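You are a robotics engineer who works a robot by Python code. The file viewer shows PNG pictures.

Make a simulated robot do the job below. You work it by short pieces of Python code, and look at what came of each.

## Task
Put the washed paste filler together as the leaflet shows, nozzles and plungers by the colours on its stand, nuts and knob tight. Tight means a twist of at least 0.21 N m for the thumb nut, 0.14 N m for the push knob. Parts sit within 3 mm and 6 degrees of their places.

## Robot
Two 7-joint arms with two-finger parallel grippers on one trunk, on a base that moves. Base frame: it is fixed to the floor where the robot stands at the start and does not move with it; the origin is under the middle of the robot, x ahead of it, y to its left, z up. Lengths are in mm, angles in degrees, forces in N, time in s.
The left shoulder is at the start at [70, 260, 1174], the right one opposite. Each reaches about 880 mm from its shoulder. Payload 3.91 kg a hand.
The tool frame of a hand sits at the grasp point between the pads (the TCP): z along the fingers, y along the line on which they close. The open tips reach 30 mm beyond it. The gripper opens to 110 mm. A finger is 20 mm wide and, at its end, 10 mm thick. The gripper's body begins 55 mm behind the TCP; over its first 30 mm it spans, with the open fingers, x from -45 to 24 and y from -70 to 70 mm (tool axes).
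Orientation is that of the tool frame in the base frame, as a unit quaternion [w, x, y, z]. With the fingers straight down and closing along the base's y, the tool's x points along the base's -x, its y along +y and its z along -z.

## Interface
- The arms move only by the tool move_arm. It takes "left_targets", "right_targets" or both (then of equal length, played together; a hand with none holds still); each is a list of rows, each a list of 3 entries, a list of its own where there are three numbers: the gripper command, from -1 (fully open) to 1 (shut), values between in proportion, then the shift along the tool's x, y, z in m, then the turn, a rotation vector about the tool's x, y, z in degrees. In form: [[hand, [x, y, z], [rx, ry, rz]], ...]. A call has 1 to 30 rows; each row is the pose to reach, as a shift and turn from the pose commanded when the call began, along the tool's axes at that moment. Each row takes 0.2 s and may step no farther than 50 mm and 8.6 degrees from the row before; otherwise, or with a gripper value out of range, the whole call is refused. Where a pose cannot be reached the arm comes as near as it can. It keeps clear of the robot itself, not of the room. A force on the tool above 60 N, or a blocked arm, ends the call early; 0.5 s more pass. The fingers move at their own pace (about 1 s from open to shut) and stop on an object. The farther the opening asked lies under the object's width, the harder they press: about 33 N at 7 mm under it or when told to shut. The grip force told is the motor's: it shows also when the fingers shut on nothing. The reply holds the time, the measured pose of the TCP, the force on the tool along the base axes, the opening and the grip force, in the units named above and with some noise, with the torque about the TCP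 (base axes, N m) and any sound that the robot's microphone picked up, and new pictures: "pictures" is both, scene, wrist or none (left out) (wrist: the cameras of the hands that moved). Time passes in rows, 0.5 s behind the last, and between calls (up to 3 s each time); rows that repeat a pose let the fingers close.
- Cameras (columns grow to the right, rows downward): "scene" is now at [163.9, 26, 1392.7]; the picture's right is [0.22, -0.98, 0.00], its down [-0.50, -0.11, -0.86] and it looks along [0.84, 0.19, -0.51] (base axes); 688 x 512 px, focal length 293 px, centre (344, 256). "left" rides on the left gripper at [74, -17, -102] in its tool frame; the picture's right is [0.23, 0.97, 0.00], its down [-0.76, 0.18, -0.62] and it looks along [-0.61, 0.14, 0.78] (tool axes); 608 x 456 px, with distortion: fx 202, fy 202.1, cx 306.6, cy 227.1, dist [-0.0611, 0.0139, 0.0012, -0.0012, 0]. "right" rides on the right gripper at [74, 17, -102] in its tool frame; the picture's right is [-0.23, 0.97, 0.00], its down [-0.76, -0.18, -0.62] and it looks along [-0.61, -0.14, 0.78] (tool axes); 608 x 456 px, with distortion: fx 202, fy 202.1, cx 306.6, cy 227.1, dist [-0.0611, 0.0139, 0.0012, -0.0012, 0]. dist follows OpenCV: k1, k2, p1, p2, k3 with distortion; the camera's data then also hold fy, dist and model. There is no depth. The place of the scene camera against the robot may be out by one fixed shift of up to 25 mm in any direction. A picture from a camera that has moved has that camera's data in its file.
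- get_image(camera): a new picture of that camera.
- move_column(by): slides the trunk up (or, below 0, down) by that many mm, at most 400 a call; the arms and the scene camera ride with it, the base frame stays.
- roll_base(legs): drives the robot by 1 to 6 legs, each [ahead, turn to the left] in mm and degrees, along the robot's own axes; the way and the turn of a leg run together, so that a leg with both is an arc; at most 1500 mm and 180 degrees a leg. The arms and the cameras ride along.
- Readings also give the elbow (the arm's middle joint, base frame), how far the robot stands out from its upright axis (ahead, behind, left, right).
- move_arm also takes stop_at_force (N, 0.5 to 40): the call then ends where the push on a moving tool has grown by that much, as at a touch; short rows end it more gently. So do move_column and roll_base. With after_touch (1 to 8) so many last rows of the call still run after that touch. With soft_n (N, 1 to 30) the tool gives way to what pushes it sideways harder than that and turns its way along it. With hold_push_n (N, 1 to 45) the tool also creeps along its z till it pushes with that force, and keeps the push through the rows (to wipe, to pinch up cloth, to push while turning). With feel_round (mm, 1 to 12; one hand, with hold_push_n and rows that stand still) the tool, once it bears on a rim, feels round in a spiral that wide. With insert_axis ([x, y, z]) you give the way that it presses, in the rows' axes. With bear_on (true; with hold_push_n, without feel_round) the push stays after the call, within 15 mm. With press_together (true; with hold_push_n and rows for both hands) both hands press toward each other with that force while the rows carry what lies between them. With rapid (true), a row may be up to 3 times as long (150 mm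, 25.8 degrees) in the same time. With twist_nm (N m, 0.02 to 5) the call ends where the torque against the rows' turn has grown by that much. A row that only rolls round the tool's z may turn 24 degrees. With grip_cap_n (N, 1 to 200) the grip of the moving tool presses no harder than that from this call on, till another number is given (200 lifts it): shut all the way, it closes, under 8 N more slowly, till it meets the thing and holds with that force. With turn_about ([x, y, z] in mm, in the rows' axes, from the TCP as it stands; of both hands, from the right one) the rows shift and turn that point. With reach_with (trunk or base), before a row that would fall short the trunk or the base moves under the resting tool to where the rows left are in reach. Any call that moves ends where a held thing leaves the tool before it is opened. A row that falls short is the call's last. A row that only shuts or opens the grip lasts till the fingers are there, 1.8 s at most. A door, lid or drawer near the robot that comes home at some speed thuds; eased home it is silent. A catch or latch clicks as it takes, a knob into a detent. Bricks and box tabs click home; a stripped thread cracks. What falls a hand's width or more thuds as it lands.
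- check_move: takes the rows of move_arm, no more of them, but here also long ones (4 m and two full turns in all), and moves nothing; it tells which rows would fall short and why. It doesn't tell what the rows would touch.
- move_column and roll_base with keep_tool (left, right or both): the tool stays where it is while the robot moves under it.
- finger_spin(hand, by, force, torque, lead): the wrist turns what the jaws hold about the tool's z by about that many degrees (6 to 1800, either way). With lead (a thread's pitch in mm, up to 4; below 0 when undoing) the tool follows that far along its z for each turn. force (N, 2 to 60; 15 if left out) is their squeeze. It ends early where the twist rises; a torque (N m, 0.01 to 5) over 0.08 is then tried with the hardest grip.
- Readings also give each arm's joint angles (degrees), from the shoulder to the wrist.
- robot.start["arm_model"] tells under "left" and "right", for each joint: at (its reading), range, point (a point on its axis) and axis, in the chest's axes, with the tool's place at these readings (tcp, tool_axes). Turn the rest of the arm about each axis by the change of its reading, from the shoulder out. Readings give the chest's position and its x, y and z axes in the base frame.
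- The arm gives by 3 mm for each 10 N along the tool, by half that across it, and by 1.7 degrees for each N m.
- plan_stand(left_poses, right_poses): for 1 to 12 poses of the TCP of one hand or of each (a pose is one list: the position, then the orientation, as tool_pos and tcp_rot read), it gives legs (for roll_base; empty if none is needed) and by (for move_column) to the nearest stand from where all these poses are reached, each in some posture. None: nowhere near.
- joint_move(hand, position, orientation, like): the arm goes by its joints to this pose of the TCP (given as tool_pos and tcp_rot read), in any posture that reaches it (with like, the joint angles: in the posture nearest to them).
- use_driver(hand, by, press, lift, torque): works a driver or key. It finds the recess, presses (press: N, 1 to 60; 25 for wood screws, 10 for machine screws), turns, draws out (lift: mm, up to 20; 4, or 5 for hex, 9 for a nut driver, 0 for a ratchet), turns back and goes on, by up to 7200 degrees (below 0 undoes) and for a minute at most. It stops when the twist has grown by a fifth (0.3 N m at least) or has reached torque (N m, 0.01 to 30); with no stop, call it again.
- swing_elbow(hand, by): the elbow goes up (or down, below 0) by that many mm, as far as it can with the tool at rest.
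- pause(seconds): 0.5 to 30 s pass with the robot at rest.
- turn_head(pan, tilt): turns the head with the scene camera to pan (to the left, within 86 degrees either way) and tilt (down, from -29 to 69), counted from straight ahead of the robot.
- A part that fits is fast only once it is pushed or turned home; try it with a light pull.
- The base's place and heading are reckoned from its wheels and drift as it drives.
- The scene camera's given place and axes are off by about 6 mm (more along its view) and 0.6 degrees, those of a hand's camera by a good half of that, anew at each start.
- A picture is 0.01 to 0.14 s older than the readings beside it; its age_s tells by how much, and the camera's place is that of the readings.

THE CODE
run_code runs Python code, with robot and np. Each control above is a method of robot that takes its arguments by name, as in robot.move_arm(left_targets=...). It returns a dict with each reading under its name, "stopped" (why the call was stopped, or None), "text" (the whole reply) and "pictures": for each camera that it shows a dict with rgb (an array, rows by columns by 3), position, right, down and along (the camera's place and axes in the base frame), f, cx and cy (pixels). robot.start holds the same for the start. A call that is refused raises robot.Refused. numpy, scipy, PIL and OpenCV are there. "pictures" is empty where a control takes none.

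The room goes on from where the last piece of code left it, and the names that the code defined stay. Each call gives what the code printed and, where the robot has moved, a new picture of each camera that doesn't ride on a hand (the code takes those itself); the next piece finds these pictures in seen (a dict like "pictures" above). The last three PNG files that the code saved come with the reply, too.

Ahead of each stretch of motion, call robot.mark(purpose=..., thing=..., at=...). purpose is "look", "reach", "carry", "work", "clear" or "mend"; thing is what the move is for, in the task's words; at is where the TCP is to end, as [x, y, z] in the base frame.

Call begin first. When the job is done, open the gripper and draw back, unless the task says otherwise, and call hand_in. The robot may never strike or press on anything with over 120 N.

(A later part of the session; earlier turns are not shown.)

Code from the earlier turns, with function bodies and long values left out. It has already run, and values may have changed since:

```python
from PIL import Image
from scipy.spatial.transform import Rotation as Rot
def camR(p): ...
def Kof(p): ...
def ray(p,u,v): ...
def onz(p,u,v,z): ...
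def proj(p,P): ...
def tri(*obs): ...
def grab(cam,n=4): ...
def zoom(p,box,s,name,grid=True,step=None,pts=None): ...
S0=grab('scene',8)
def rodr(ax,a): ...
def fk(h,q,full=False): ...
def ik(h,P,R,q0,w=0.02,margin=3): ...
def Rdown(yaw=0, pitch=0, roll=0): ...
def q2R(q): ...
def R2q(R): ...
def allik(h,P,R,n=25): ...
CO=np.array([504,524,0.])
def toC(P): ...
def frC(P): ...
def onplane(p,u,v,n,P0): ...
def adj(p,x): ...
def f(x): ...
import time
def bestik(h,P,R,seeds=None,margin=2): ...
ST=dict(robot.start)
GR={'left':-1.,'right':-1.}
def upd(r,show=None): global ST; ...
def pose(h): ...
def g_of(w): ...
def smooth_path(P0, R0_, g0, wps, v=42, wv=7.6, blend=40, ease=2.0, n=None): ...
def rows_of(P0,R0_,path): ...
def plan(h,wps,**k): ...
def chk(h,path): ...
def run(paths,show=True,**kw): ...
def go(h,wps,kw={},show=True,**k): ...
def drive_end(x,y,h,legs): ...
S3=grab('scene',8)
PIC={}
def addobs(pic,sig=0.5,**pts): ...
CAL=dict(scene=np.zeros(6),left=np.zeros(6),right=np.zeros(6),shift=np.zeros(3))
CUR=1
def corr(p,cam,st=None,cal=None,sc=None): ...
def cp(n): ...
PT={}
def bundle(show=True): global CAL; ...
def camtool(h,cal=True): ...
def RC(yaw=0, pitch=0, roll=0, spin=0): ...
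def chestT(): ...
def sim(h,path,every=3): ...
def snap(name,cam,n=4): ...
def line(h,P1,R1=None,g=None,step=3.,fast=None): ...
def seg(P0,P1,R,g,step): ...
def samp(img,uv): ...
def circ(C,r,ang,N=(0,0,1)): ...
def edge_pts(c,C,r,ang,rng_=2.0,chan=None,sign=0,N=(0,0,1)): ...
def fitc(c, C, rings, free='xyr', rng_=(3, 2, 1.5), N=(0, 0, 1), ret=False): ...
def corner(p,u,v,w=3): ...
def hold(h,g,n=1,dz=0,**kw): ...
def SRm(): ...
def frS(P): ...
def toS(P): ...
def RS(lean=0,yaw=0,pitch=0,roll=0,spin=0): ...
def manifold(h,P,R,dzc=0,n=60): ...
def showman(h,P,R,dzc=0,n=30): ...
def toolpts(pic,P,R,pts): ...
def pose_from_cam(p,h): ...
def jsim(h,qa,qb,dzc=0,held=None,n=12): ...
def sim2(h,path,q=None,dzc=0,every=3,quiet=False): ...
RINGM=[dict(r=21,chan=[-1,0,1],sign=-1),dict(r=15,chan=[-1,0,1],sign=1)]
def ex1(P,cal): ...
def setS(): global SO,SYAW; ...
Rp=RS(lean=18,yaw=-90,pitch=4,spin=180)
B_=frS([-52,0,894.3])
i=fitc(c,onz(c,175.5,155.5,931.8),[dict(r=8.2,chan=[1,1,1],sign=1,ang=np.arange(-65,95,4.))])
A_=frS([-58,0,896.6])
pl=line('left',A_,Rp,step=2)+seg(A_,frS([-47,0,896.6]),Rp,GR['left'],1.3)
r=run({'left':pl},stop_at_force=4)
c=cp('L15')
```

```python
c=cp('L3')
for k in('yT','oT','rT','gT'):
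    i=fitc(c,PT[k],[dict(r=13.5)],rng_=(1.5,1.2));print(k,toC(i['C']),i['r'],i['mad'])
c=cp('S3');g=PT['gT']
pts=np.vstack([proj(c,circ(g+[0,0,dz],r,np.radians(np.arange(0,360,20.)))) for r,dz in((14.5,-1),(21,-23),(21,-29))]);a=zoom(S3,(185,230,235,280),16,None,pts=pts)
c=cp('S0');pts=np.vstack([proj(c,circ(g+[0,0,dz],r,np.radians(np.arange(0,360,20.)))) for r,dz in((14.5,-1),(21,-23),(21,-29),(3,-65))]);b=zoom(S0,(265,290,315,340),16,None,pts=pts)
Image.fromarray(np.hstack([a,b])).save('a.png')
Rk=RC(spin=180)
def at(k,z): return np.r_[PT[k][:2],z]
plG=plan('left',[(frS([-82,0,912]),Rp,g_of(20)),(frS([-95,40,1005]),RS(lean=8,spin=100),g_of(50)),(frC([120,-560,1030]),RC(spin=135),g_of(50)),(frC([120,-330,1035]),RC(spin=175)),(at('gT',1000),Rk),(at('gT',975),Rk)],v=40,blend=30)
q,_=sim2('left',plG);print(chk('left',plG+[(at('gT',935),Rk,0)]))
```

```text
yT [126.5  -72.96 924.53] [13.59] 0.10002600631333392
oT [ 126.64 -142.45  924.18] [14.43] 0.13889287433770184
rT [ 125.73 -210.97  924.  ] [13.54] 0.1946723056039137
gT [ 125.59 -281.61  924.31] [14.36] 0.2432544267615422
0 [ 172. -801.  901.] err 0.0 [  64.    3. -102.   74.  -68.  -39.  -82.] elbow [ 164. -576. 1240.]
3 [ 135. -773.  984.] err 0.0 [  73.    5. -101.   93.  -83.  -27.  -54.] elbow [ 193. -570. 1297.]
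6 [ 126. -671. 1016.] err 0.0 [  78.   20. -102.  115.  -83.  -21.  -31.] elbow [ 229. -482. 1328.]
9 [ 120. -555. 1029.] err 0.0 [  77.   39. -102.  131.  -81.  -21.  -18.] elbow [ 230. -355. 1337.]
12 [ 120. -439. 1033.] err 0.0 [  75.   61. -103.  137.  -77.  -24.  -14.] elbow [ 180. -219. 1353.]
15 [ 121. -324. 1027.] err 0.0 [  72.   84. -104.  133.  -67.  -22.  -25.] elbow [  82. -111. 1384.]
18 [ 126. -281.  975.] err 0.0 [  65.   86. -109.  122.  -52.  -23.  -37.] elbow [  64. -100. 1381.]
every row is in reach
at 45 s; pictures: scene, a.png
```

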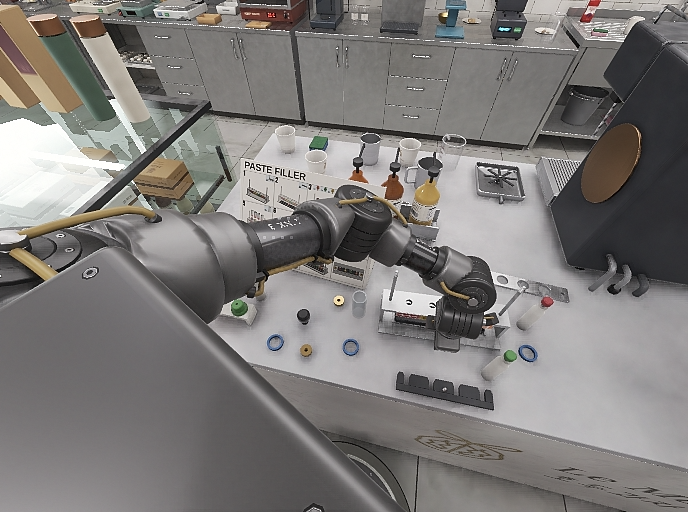

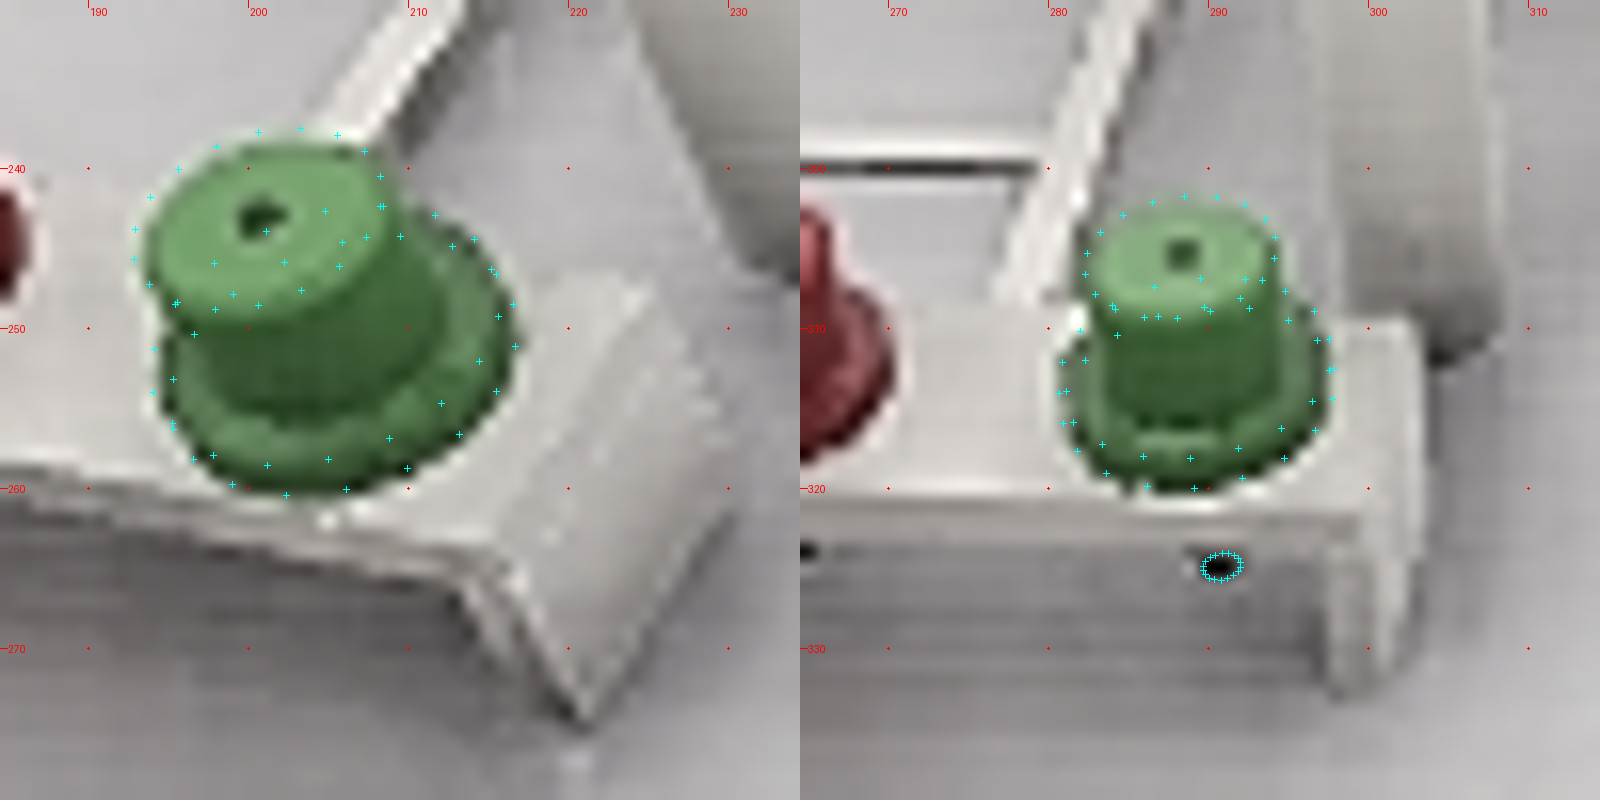

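```python
robot.mark(purpose='reach',thing='green nozzle',at=at('gT',935).round().tolist())
r=run({'left':plG});print(toC(r['left_tool_pos']),toC(r['left_elbow']))
def snap(name,cam,n=3):
    robot.get_image(camera=cam);p=grab(cam,n);PIC[name]=(p,cam,CUR);globals()[name]=p;return p
snap('L16','left');snap('S12','scene');c=cp('L16')
zoom(L16,(0,0,608,300),3,'a.png',pts=proj(c,[PT[k] for k in('gT','rT','oT','yT','ring1','nut1','knob','ring2','nut2')]))
zoom(S12,(360,270,540,380),8,'b.png')
```

```text
left pos [679.3, 270.5, 975.3] F [0.6, 0.5, -0.5] T [-0.02, 0.0, 0.0] w 49.9 g 0.0 q [78, 86, -123, 123, -51, -23, -36]
  t 49.2 stopped: None ["left joints allow a turn about the tool's z of: [130.0, -200.0]"]
[ 127.64 -280.54  975.3 ] [  65.79 -102.47 1379.6 ]
at 49 s; pictures: scene, a.png, b.png
```

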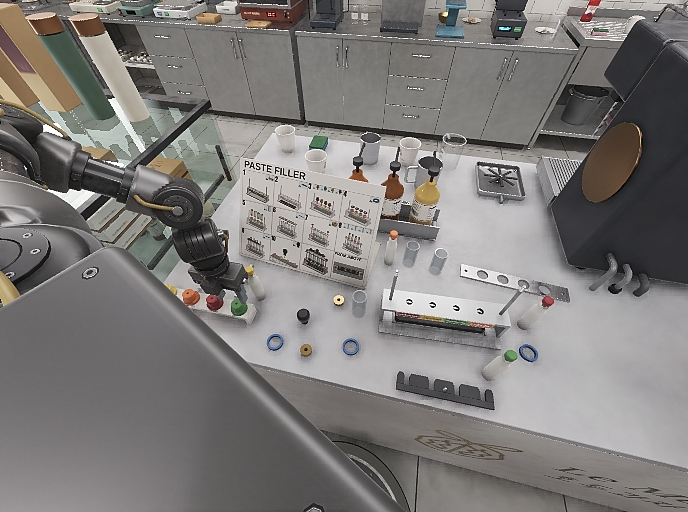

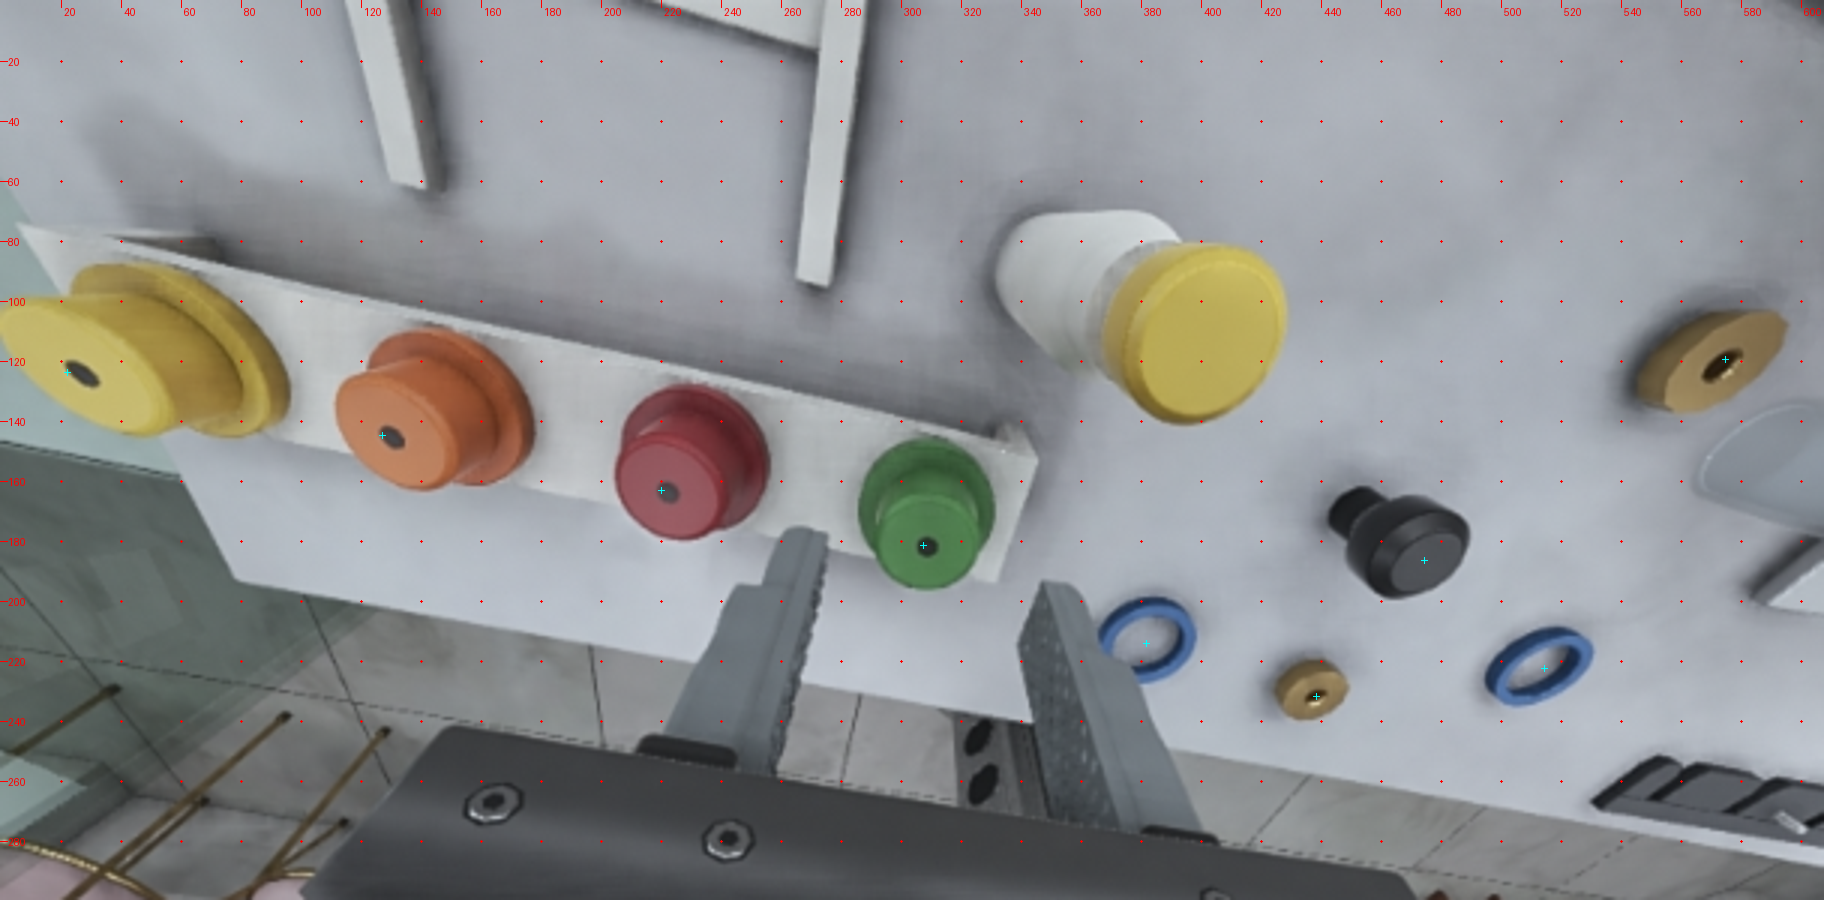

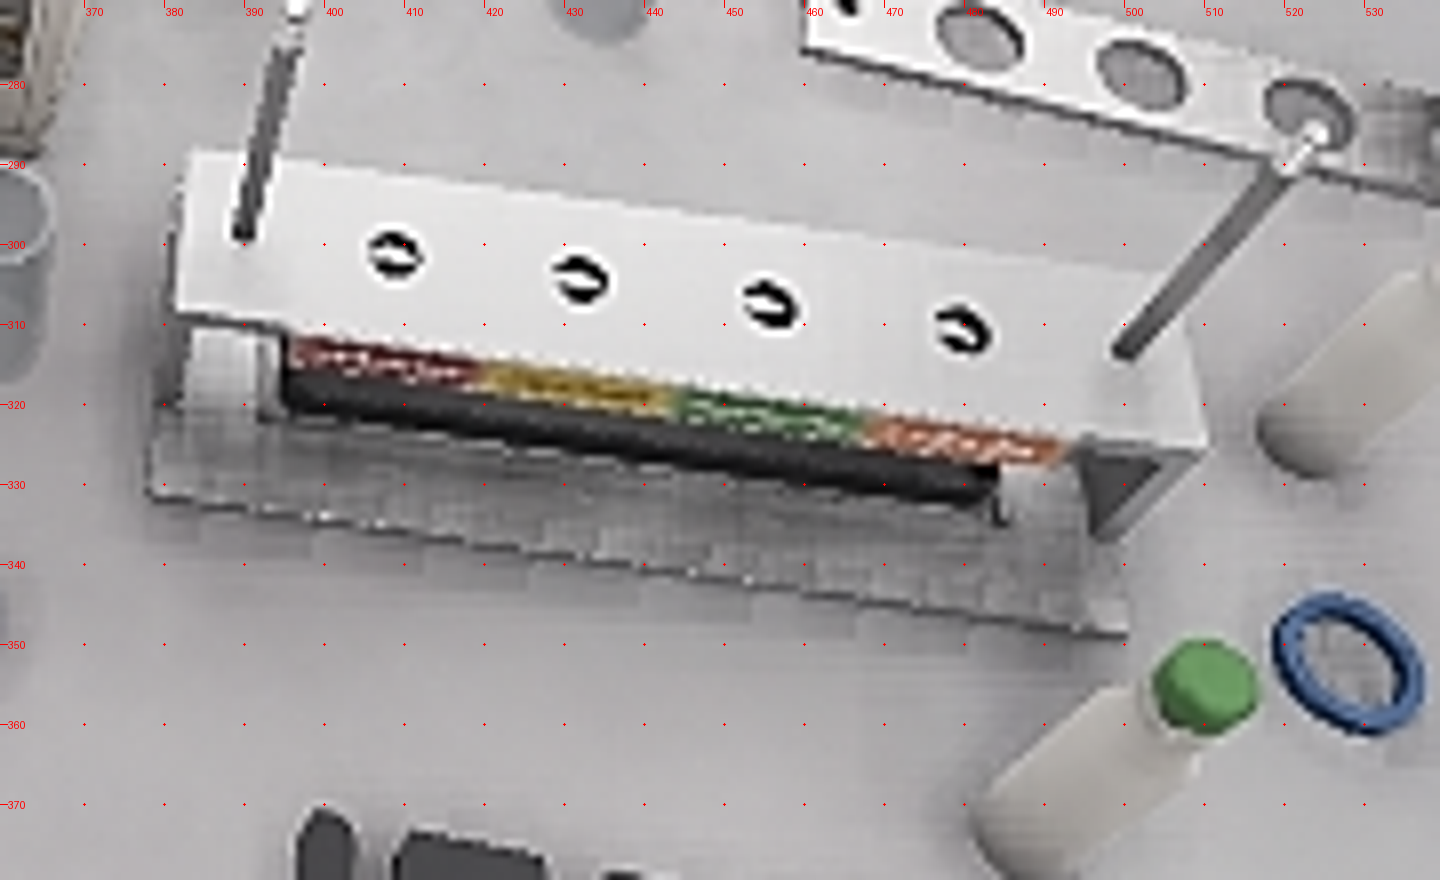

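```python
for i in range(3):
    p=robot.get_image(camera='left')['pictures']['left'];print(p['position'].tolist(),p['along'].tolist())
def dot(p,uv,rad):
    img=p['rgb'].astype(float);uv=np.array(uv,float)
    for _ in range(4):
        yy,xx=np.mgrid[max(0,int(uv[1]-rad-3)):int(uv[1]+rad+4),max(0,int(uv[0]-rad-3)):int(uv[0]+rad+4)];d=np.hypot(xx-uv[0],yy-uv[1]);a=img[yy,xx]
        bg=np.median(a[(d>rad)&(d<rad+2)],0);w=np.linalg.norm(a-bg,axis=2)*(d<=rad);w=np.clip(w/np.percentile(w[d<=rad],93),0,1);w=np.clip(w-.25,0,None)
        uv=np.array([(w*xx).sum(),(w*yy).sum()])/w.sum()
    return uv
o={k:dot(L16,uv,r_) for k,uv,r_ in(('gT',(308.5,181.7),6),('rT',(222,163.5),6),('oT',(130.3,145.3),7),('yT',(27,124),9))};print(o)
c=cp('L16')
i=fitc(c,PT['ring2'],RINGM);o['ring2']=i['uv'];print(i['r'])
i=fitc(c,PT['ring1'],[dict(g,ang=np.arange(-140,110,4.)) for g in RINGM]);o['ring1']=i['uv'];print(i['r'])
addobs('L16',.35,**o);addobs('L16',.7,nut1=(438,231.5),nut2=(573.3,120.7),knob=(474.3,186.5),cc=(78,193),Hn=(135.5,60.5))
i=fitc(c,PT['pY']-[0,0,1],[dict(r=11.5,chan=[1,1,-2],sign=-1,ang=np.arange(-170,-10,4.))],rng_=(5,3,2));print('pY',toC(i['C']),i['r'])
t=time.time();SD=bundle();setS();print(time.time()-t)
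for n in('yT','oT','rT','gT','ring1','ring2','pY','cc'): print(n,toC(PT[n]).round(1),SD[n].round(1))
print(toC(pose_from_cam(L16,'left')[0]))
```

```text
[747.7, 299.3, 1076.3] [-0.569, -0.2461, -0.7847]
[747.7, 299.3, 1076.3] [-0.569, -0.2461, -0.7847]
[747.7, 299.3, 1076.3] [-0.569, -0.2461, -0.7847]
{'gT': array([308.7 , 181.85]), 'rT': array([222.33, 163.6 ]), 'oT': array([130.35, 145.36]), 'yT': array([ 26.99, 124.16])}
[21.27 14.41]
[21.51 14.97]
pY [ 192.68 -303.08  986.66] [10.57]
{'scene': array([ 4.23, -0.43, -1.58,  0.33, -0.19,  0.21]), 'left': array([-1.11,  1.24,  2.77, -0.04, -0.21, -0.21]), 'right': array([ 2.04, -0.42, -0.05, -0.91,  0.06, -0.1 ]), 'shift': array([ 0.89, -7.57, -3.16])} {0: array([-0.47, -4.25,  0.  ]), 1: array([0., 0., 0.])}
sd [3.62 3.25 2.78 0.1  0.11 0.07 0.32 0.9  0.89 0.11 0.07 0.08 2.21 2.29 2.03 0.24 0.18 0.16 2.31 3.3  4.  ]
L0 rms 0.60 [('nut2', [1.6, 0.8])]
L10 rms 0.20 []
L13 rms 0.21 []
L14 rms 0.04 []
L16 rms 0.10 []
L3 rms 0.21 []
L4 rms 0.32 []
L5 rms 0.24 []
L6 rms 0.08 []
L8 rms 0.12 []
L9 rms 0.20 []
R0 rms 0.44 [('nut2', [0.4, 1.4])]
S0 rms 0.34 [('cc', [-1.6, -0.3])]
S1 rms 0.26 []
S2 rms 0.49 []
S3 rms 0.22 []
S5 rms 0.18 []
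S [ 228.85 -799.18    0.  ] 13.724870461804644 pitch 57.76032906903933 z 931.703417899671
14.489238262176514
yT [126.6 -72.5 922.2] [0.9 1.  1.2]
oT [ 126.4 -142.1  922.1] [0.8 0.8 1.3]
rT [ 126.4 -211.7  922.4] [0.8 0.6 1.3]
gT [ 126.4 -281.2  922.9] [0.7 0.5 1.2]
ring1 [  73.5 -393.2  858.7] [0.6 0.6 1.1]
ring2 [ 104.6 -586.6  858.6] [0.6 0.7 1. ]
pY [ 193.4 -303.   986.3] [0.8 0.6 1.3]
cc [ 13.6   1.7 851.9] [1.2 1.2 1.5]
[ 126.86 -281.43  973.74]
at 49 s; pictures: none, as the robot has not moved
```

```python
def setpose(h,p):
    P,R=pose_from_cam(p,h);ST[h+'_tool_pos']=P.tolist();ST[h+'_tcp_rot']=R2q(R);return P,R
setpose('left',L16)
T=onz(cp('L16'),*o['gT'],922.6);G=T+[0,0,12]
pl=plan('left',[(G,Rk)],v=16)
r=run({'left':pl+[(G,Rk,g_of(36))]});print(toC(r['left_tool_pos']))
snap('L17','left')
robot.mark(purpose='carry',thing='green nozzle',at=frS([0,-28.9,973]).round().tolist())
r=hold('left',1,1,grip_cap_n=20)
snap('L18','left')
a=zoom(L17,(200,100,420,290),4,None);b=zoom(L18,(200,100,420,290),4,None);Image.fromarray(np.hstack([a,b])).save('a.png')
```

```text
left pos [676.5, 270.3, 936.2] F [-0.2, -0.1, -0.1] T [-0.01, -0.02, 0.02] w 35.8 g 0.0 q [72, 81, -125, 118, -42, -24, -39]
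  t 50.9 stopped: None ["left joints allow a turn about the tool's z of: [130.0, -210.0]"]
[ 124.85 -280.24  936.2 ]
left pos [676.5, 270.3, 936.3] F [-0.4, -0.7, 1.0] T [0.0, -0.02, 0.02] w 28.7 g 19.2 q [72, 81, -125, 118, -42, -24, -39]
  t 51.7 stopped: None ["left joints allow a turn about the tool's z of: [130.0, -210.0]"]
at 52 s; pictures: scene, a.png
```

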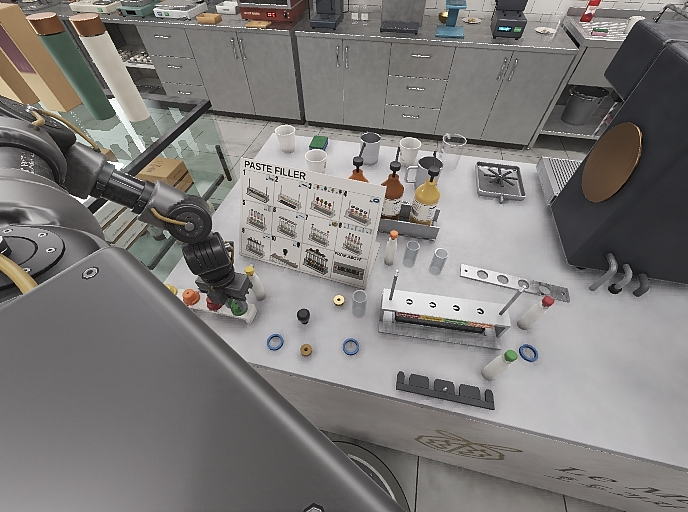

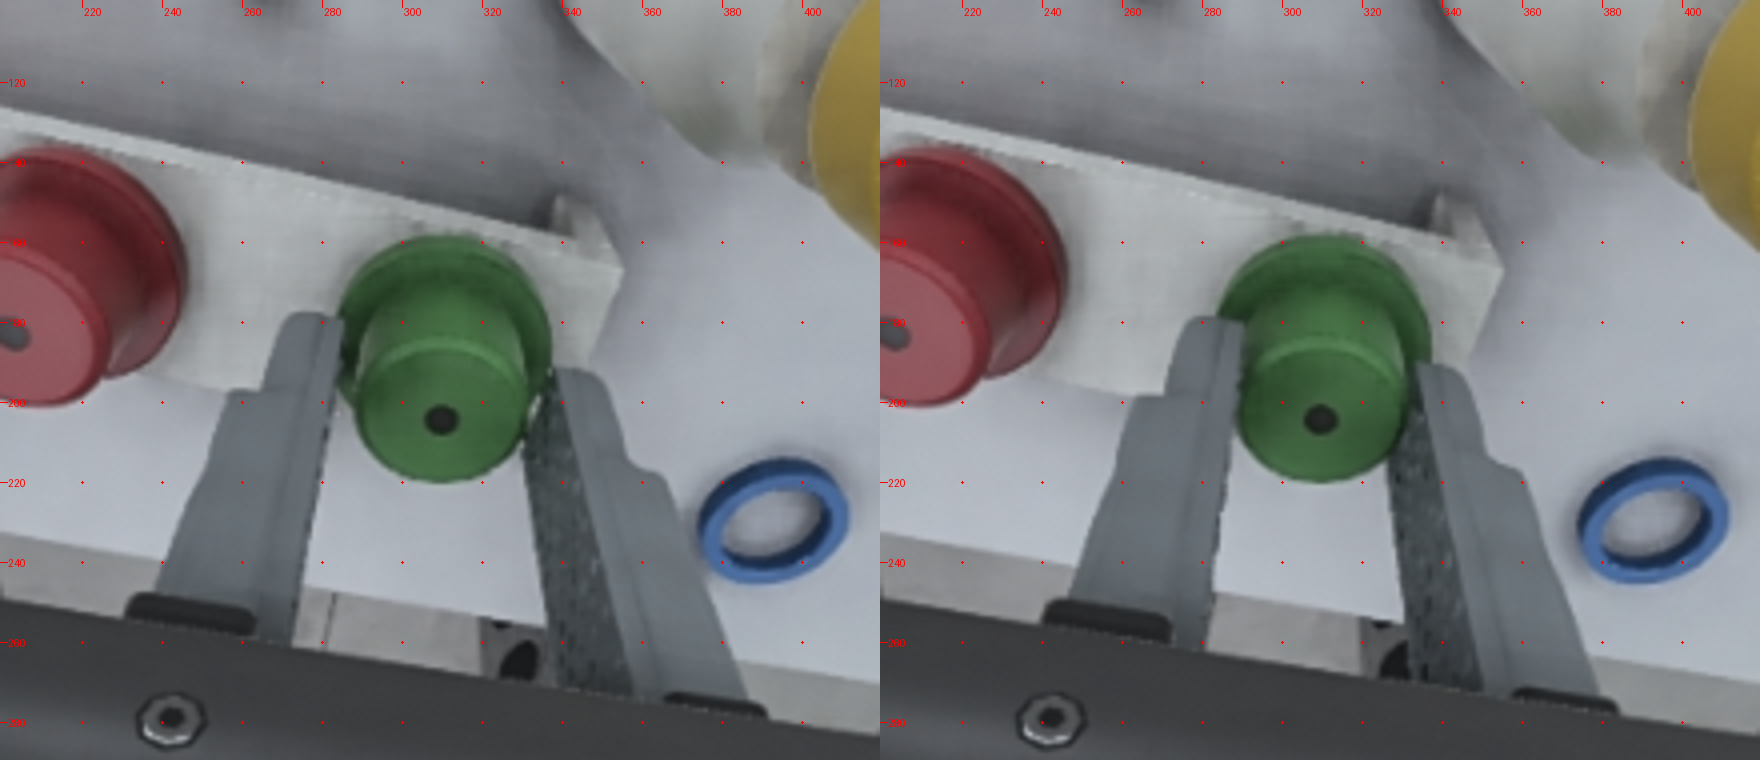

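```python
addobs('L17',.35,gT=dot(L17,(309.8,204.3),7),rT=dot(L17,(202.5,182.3),8))
Rs=RS(spin=90);HY={1:86.64,2:28.88,3:-28.88,4:-86.64}
P,R=pose('left')
pl=plan('left',[(P+[0,0,60],R),(frC([120,-340,1030]),RC(spin=172)),(frC([125,-600,1035]),RC(spin=128)),(frS([-75,45,1035]),RS(spin=98)),(frS([0,HY[3]+14,1032]),Rs)],v=40,blend=25,ease=2.5)
sim2('left',pl,every=4);t=chk('left',pl+[(frS([0,HY[3],973]),Rs,1)]);print(t)
if t.startswith('every'):
    r=run({'left':pl});print(toS(r['left_tool_pos']))
    snap('L19','left');c=cp('L19');zoom(L19,(60,0,560,300),3.5,'a.png',pts=proj(c,[PT[k] for k in('h1','h2','h3','h4','pRb','pRt','pG','ring3','b3','b4','stud')]))
```

```text
0 [ 125. -280.  944.] err 0.0 [  73.   83. -124.  118.  -44.  -23.  -38.] elbow [  82. -112. 1372.]
4 [ 120. -358. 1030.] err 0.0 [  85.   77. -117.  136.  -67.  -23.  -21.] elbow [ 119. -141. 1386.]
8 [ 123. -515. 1033.] err 0.0 [  85.   45. -114.  134.  -72.  -21.  -16.] elbow [ 227. -318. 1374.]
12 [ 137. -670. 1035.] err 0.0 [  87.   21. -110.  115.  -72.  -12.  -36.] elbow [ 238. -474. 1378.]
16 [ 204. -796. 1033.] err 0.0 [  89.    5. -113.   80.  -67.    3.  -73.] elbow [ 208. -579. 1388.]
18 [ 230. -814. 1032.] err 0.0 [  89.    2. -115.   70.  -66.    7.  -81.] elbow [ 198. -598. 1389.]
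every row is in reach
left pos [877.1, -237.1, 1033.2] F [0.0, -0.5, -0.2] T [0.0, 0.03, -0.02] w 28.7 g 19.4 q [88, 2, -114, 69, -66, 7, -82]
  t 56.0 stopped: None ["left joints allow a turn about the tool's z of: [110.0, -260.0]"]
[   2.59  -16.15 1033.2 ]
at 56 s; pictures: scene, a.png
```

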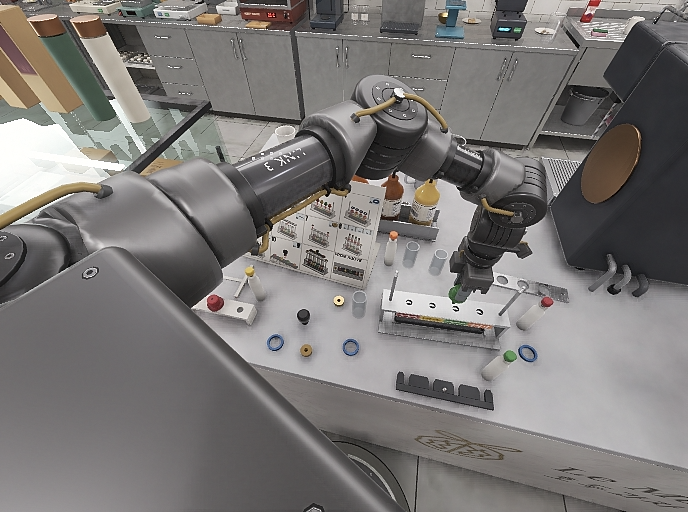

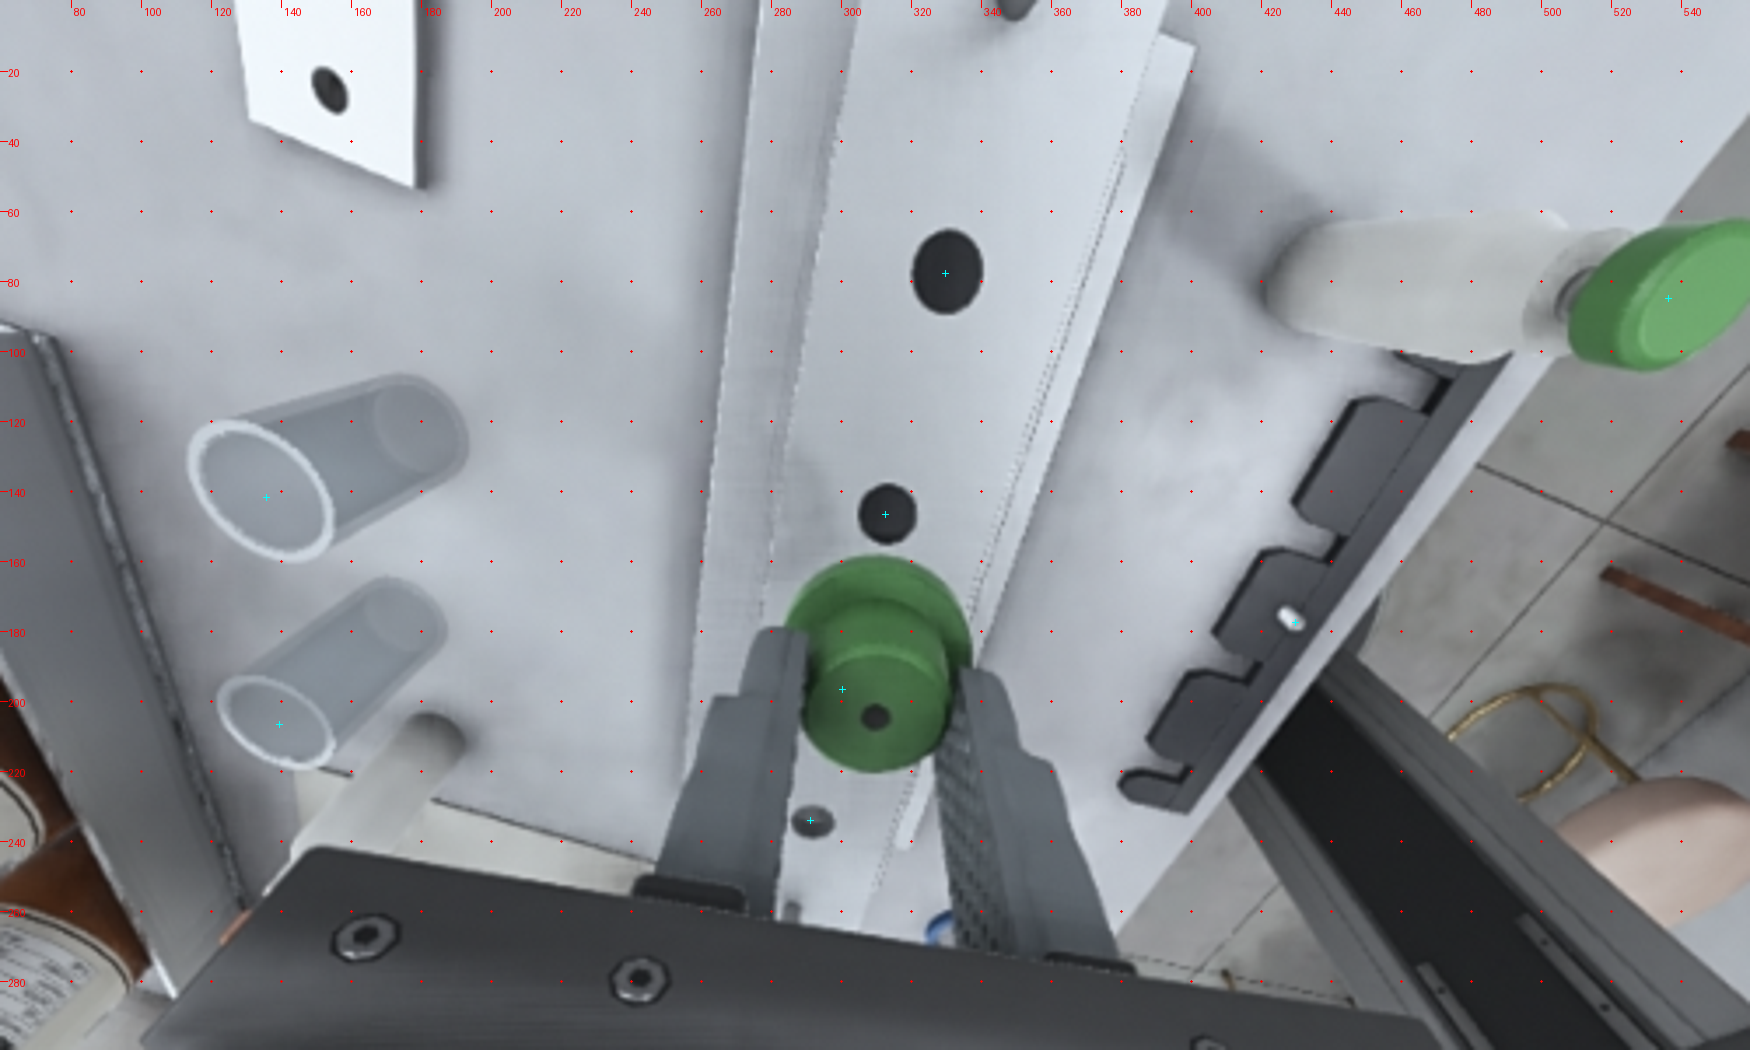

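```python
HOLE=[dict(r=8.3,chan=[1,1,1],sign=1)]
c=cp('L19')
for k in('h1','h3','h4'):
    i=fitc(c,PT[k],HOLE);print(k,toS(i['C']),i['r'],i['mad']);addobs('L19',.3,**{k:i['uv']})
for k,uv in(('b3',(138.5,206)),('b4',(133.5,139.5))):
    i=fitc(c,onz(c,*uv,938),[dict(r=17.3,chan=[1,1,1],sign=-1),dict(r=15,chan=[1,1,1],sign=1)],rng_=(2,1.5,1.2));print(k,toC(i['C']),i['r'],i['mad']);addobs('L19',.4,**{k:i['uv']})
i=fitc(c,onz(c,153.5,25,859.5),[dict(r=4.5,chan=[1,1,1],sign=1)]);print('plL',toC(i['C']),i['r']);addobs('L19',.4,plL=i['uv'],stud=(429.7,177.3))
addobs('L19',.8,pG=(541,84),sFR=(400.5,12.5))
def intool(p,h):
    q=camtool(h);q['rgb']=p['rgb'];return q
SD=bundle(False);setS();print(CAL['left'])
def nozzle_in_hand(p,h,zt=12.9,guess=(309.8,204.3)):
    ct=intool(p,h);uv=dot(p,guess,7);T=onz(ct,*uv,zt)
    top=fitc(ct,T+[0,0,1],[dict(r=14.4,ang=np.arange(125,235,3.))],free='xyr',rng_=(2.5,2))
    fl=fitc(ct,T+[0,0,29],[dict(r=21,ang=np.arange(-55,55,3.))],free='xy',rng_=(3,2))
    print('dot',T,'top edge',top['C'],top['r'],'flange',fl['C'],fl['r'],fl['mad']);return T,top,fl
for p in(L17,L18,L19): T,top,fl=nozzle_in_hand(p,'left')
zoom(L19,(270,140,350,230),10,'a.png',pts=np.vstack([top['out'],fl['out']]))
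print(toC(pose_from_cam(L17,'left')[0]),toC(pose_from_cam(L18,'left')[0]),toC(PT['gT']))
```

```text
h1 [ -0.98  87.38 931.73] [8.04] 0.06037968630320961
h3 [ -0.52 -28.72 931.69] [8.27] 0.057795321430629806
h4 [ -0.46 -86.78 931.67] [8.34] 0.03978174961595296
b3 [ 408.76 -707.05  938.  ] [19.08 15.63] 0.1370319321259394
b4 [ 397.   -788.39  938.  ] [18.89 15.92] 0.1279611481033951
plL [ 411.97 -878.85  859.5 ] [4.7]
S [ 228.49 -799.28    0.  ] 13.778660558695602 pitch 57.72045382526205 z 931.9667836368344
[-1.09  1.36  2.89  0.01 -0.23 -0.19]
dot [ 1.26  0.35 12.9 ] top edge [ 2.15  0.19 13.9 ] [14.74] flange [ 1.02  0.22 41.9 ] [21.] 0.13030218091693654
dot [ 1.28  0.16 12.9 ] top edge [ 1.94  0.06 13.9 ] [14.51] flange [ 1.03  0.13 41.9 ] [21.] 0.13163066247432237
dot [ 1.37  0.05 12.9 ] top edge [ 2.14  0.19 13.9 ] [14.59] flange [ 0.98  0.21 41.9 ] [21.] 0.13717897190632847
[ 125.27 -280.94  935.19] [ 125.25 -280.94  935.2 ] [ 126.45 -281.14  922.57]
at 56 s; pictures: a.png
```

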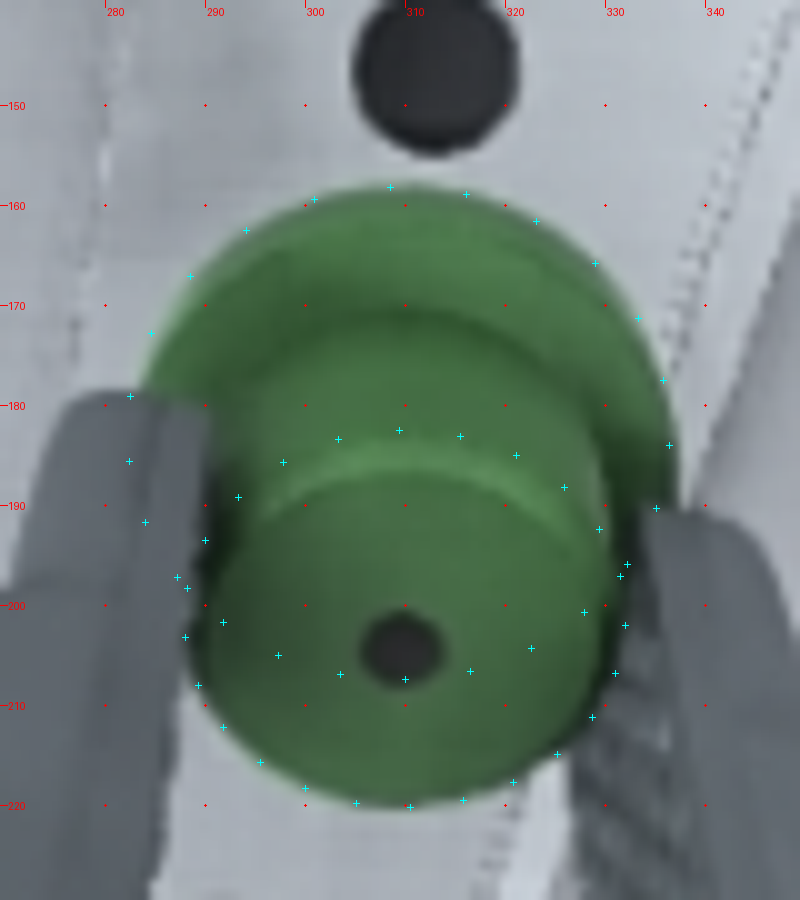

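```python
def place(h,pic,target,off,R,z_over,z_seat,f=5,extra=3,fine=6,step=4.5):
    # target: xy where the part's axis goes; off: the axis in the tool frame (x,y)
    P0,R0_=setpose(h,pic);xy=np.array(target[:2])-(R@np.r_[off[:2],0])[:2];g=GR[h]
    A=np.r_[xy,z_over]
    if np.linalg.norm(A-P0)>6: run({h:plan(h,[(A,R)],v=18)},show=False);ST[h+'_tool_pos']=A.tolist();ST[h+'_tcp_rot']=R2q(R)
    B=np.r_[xy,z_seat+fine];pl=(line(h,B,R,step=step) if B[2]<pose(h)[0][2]-1 else [])
    pl+=seg(B if pl else pose(h)[0],np.r_[xy,z_seat-extra],R,g,1.5)
    r=run({h:pl},stop_at_force=f);print('aim',toS(np.r_[xy,z_seat]),'got',toS(r[h+'_tool_pos']));return r
c=cp('L19');H=fitc(c,PT['h3'],HOLE)['C'];print(toS(H),Rot.from_matrix(pose_from_cam(L19,'left')[1]@Rs.T).as_rotvec(degrees=True),Rot.from_matrix(pose('left')[1]@Rs.T).as_rotvec(degrees=True))
r=place('left',L19,H,[1.1,0.1],Rs,1014,973.7)
snap('L20','left');snap('S13','scene');T,top,fl=nozzle_in_hand(L20,'left');print(toS(pose_from_cam(L20,'left')[0]))
zoom(L20,(160,0,460,300),4,'a.png');zoom(S13,(360,270,540,380),8,'b.png')
```

```text
[ -0.15 -28.74 931.95] [-0.26 -0.    0.15] [-0.16 -0.02  0.08]
left pos [877.1, -249.5, 975.6] F [0.2, 0.5, 1.6] T [0.05, 0.01, 0.01] w 28.7 g 19.1 q [82, -3, -118, 58, -62, 7, -86]
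  t 60.3 stopped: stopped in row 13 (left hand): the force on the tool changed by as much as was asked; the commanded pose now lies on the row's line, as far along as the tool got ["left joints allow a turn about the tool's z of: [100.0, -280.0]", "stopped in row 13 (left hand): the force on the tool changed by as much as was asked; the commanded pose now lies on the row's line, as far along as the tool got"]
aim [ -0.04 -27.64 973.7 ] got [ -0.01 -28.12 975.6 ]
dot [ 1.38  0.08 12.9 ] top edge [ 2.19  0.22 13.9 ] [14.62] flange [ 1.08  0.19 41.9 ] [21.] 0.09779132712117071
[  0.14 -27.36 974.97]
at 60 s; pictures: scene, a.png, b.png
```

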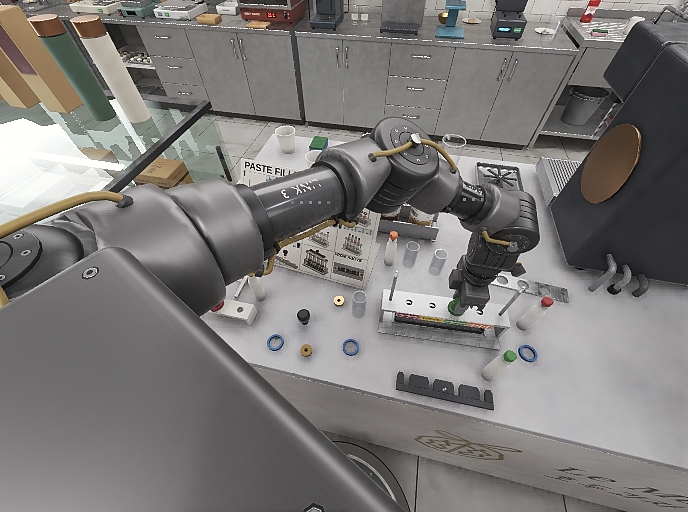

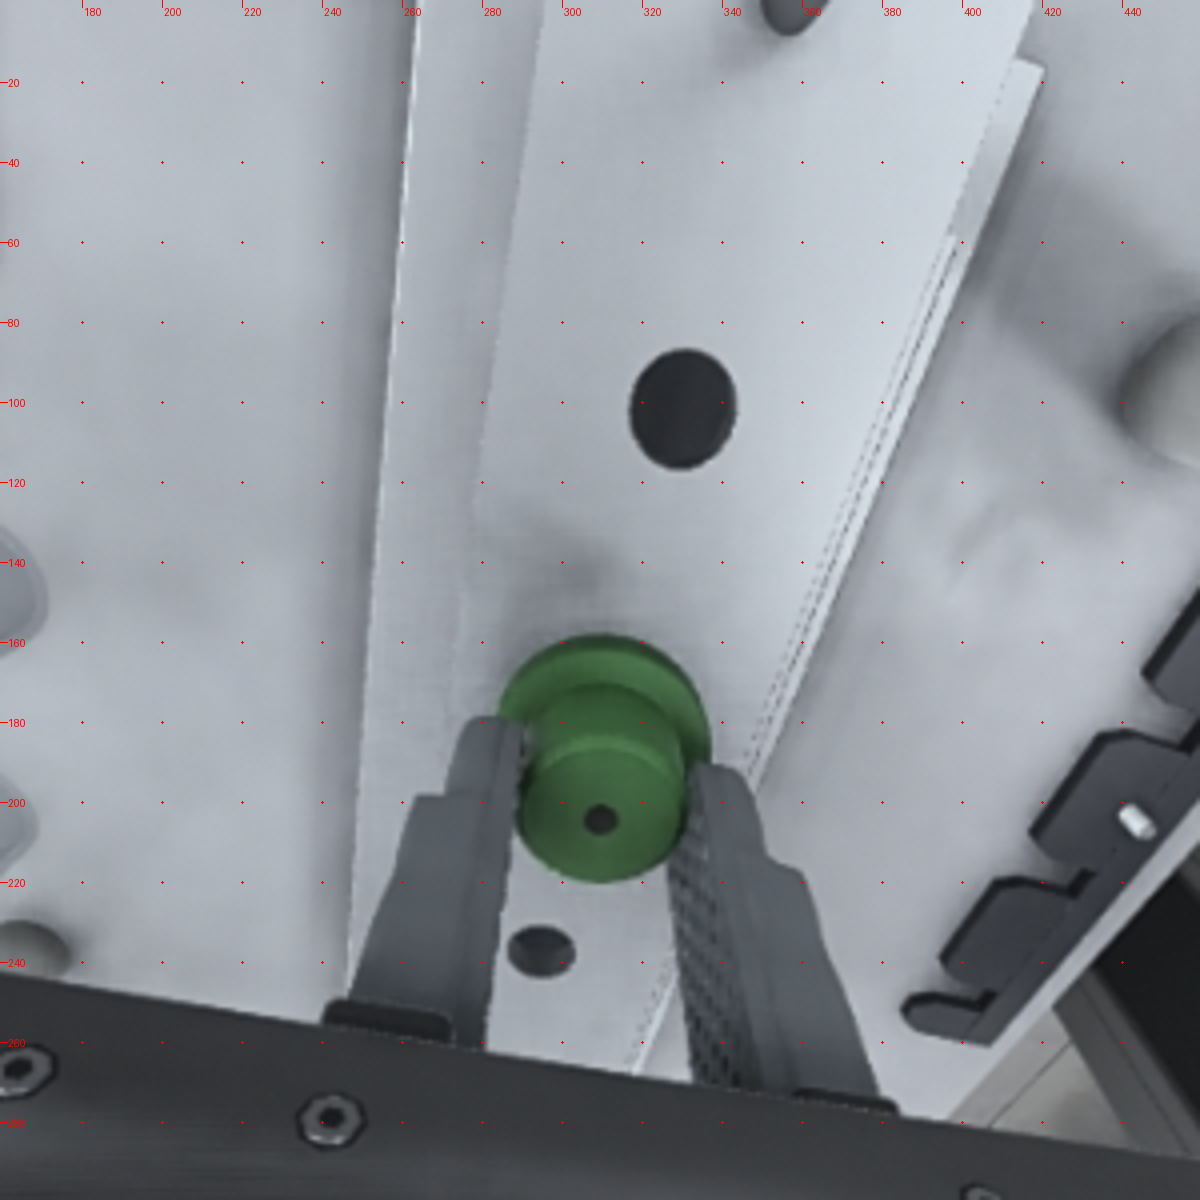

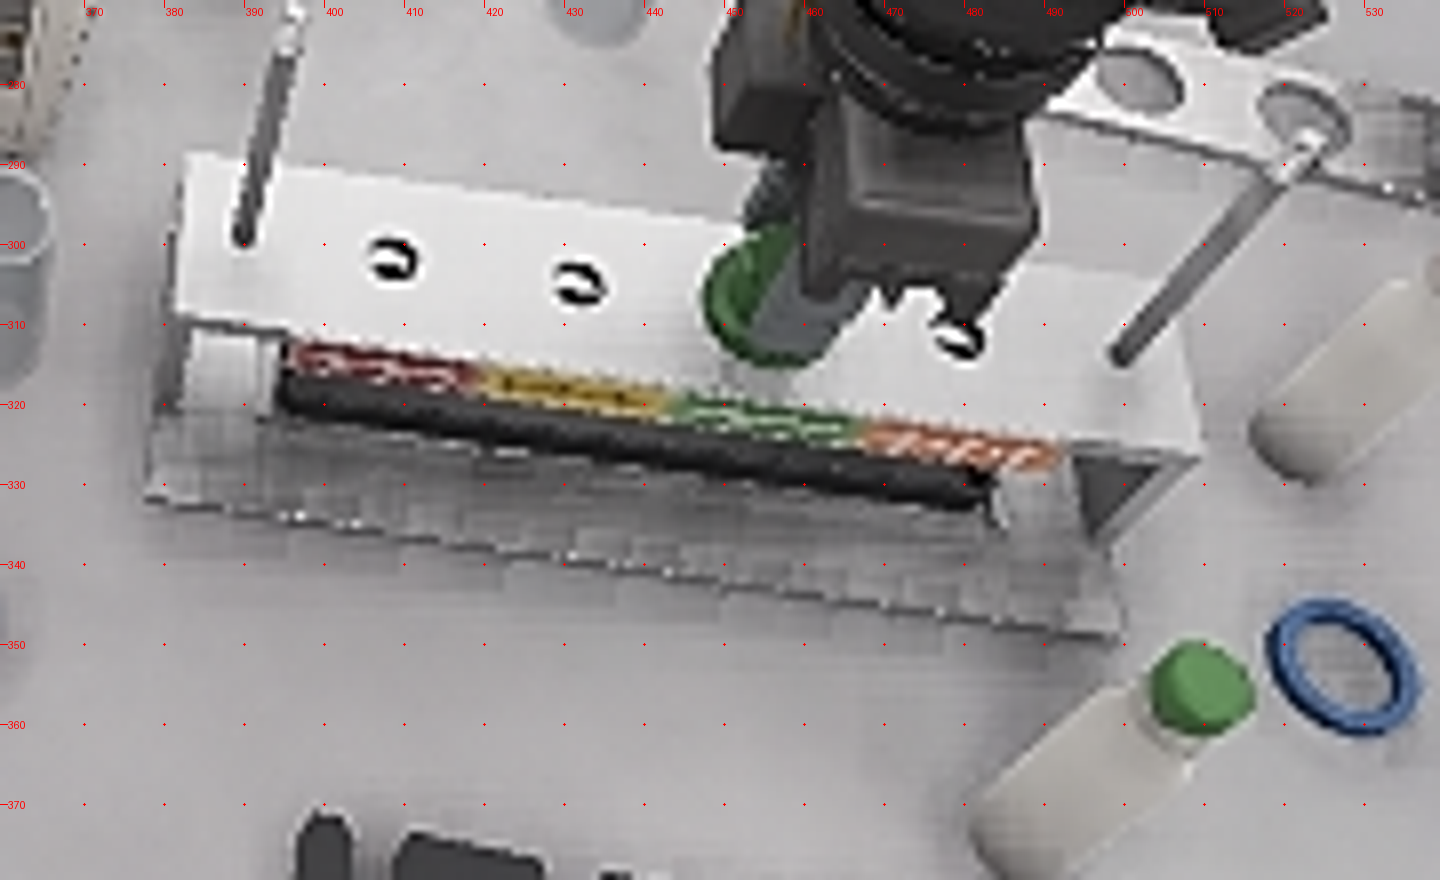

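```python
def fitholes(name,ks,cam='left'):
    c=cp(name)
    for k in ks:
        i=fitc(c,PT[k],HOLE);print(k,toS(i['C']),i['r'],round(i['mad'],2));addobs(name,.3,**{k:i['uv']})
fitholes('L20',('h2','h4'))
def to_rack(k,wopen=46):
    P,R=pose('left');yaw0=Rot.from_matrix(R@RC(spin=180).T).as_rotvec(degrees=True)[2]
    Ri=lambda f:RC(spin=180+yaw0*(1-f))
    s=toS(P)
    return plan('left',[(P+[0,0,26],R,g_of(wopen)),(frS([-70,min(s[1]+50,85),1015]),Ri(.15)),(frC([122,-640,1025]),Ri(.4)),(frC([120,-330,1030]),Ri(.95)),(at(k,1003)+frC([0,-25,0])-CO,Rk),(at(k,975),Rk)],v=42,blend=22)
robot.mark(purpose='clear',thing='green nozzle',at=frS([0,-28,1000]).round().tolist())
r=hold('left',g_of(42),1)
snap('L21','left');print(dot(L21,(309.8,204.3),7),dot(L20,(309.8,204.3),7))
pl=to_rack('rT');sim2('left',pl,every=4);t=chk('left',pl+[(at('rT',935),Rk,0)]);print(t)
if t.startswith('every'):
    robot.mark(purpose='reach',thing='red nozzle',at=at('rT',935).round().tolist())
    r=run({'left':pl});snap('L22','left');c=cp('L22');zoom(L22,(0,0,608,300),2.5,'a.png',pts=proj(c,[PT[k] for k in('rT','oT','yT','ring1','nut1','knob','ring2','nut2')]))
```

```text
h2 [  0.77  28.86 931.99] [8.16] 0.04
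h4 [  0.72 -85.95 931.91] [8.29] 0.05
left pos [876.2, -249.3, 976.4] F [-0.7, 0.1, -0.1] T [-0.01, 0.01, 0.01] w 41.9 g 0.0 q [82, -3, -118, 59, -62, 6, -86]
  t 60.9 stopped: None ["left joints allow a turn about the tool's z of: [100.0, -280.0]"]
[308.12 204.26] [309.6  204.38]
0 [ 229. -827.  987.] err 0.0 [  83.   -3. -117.   61.  -63.    6.  -85.] elbow [ 182. -619. 1354.]
4 [ 144. -730. 1019.] err 0.0 [  85.   13. -110.  102.  -71.   -9.  -42.] elbow [ 226. -527. 1366.]
8 [ 122. -567. 1026.] err 0.0 [  84.   36. -113.  129.  -72.  -20.  -14.] elbow [ 239. -379. 1367.]
12 [ 120. -402. 1029.] err 0.0 [  84.   67. -116.  137.  -68.  -25.  -15.] elbow [ 162. -187. 1380.]
16 [ 126. -242. 1002.] err 0.0 [  81.   94. -120.  122.  -56.  -19.  -43.] elbow [  22.  -75. 1398.]
18 [ 126. -212.  975.] err 0.0 [  79.   95. -124.  116.  -48.  -17.  -51.] elbow [  17.  -73. 1397.]
every row is in reach
left pos [669.1, 338.3, 976.1] F [0.8, -1.1, -0.7] T [0.03, 0.02, 0.0] w 46.0 g 0.0 q [75, 95, -119, 115, -48, -16, -51]
  t 65.1 stopped: None ["left joints allow a turn about the tool's z of: [120.0, -220.0]"]
at 65 s; pictures: scene, a.png
```

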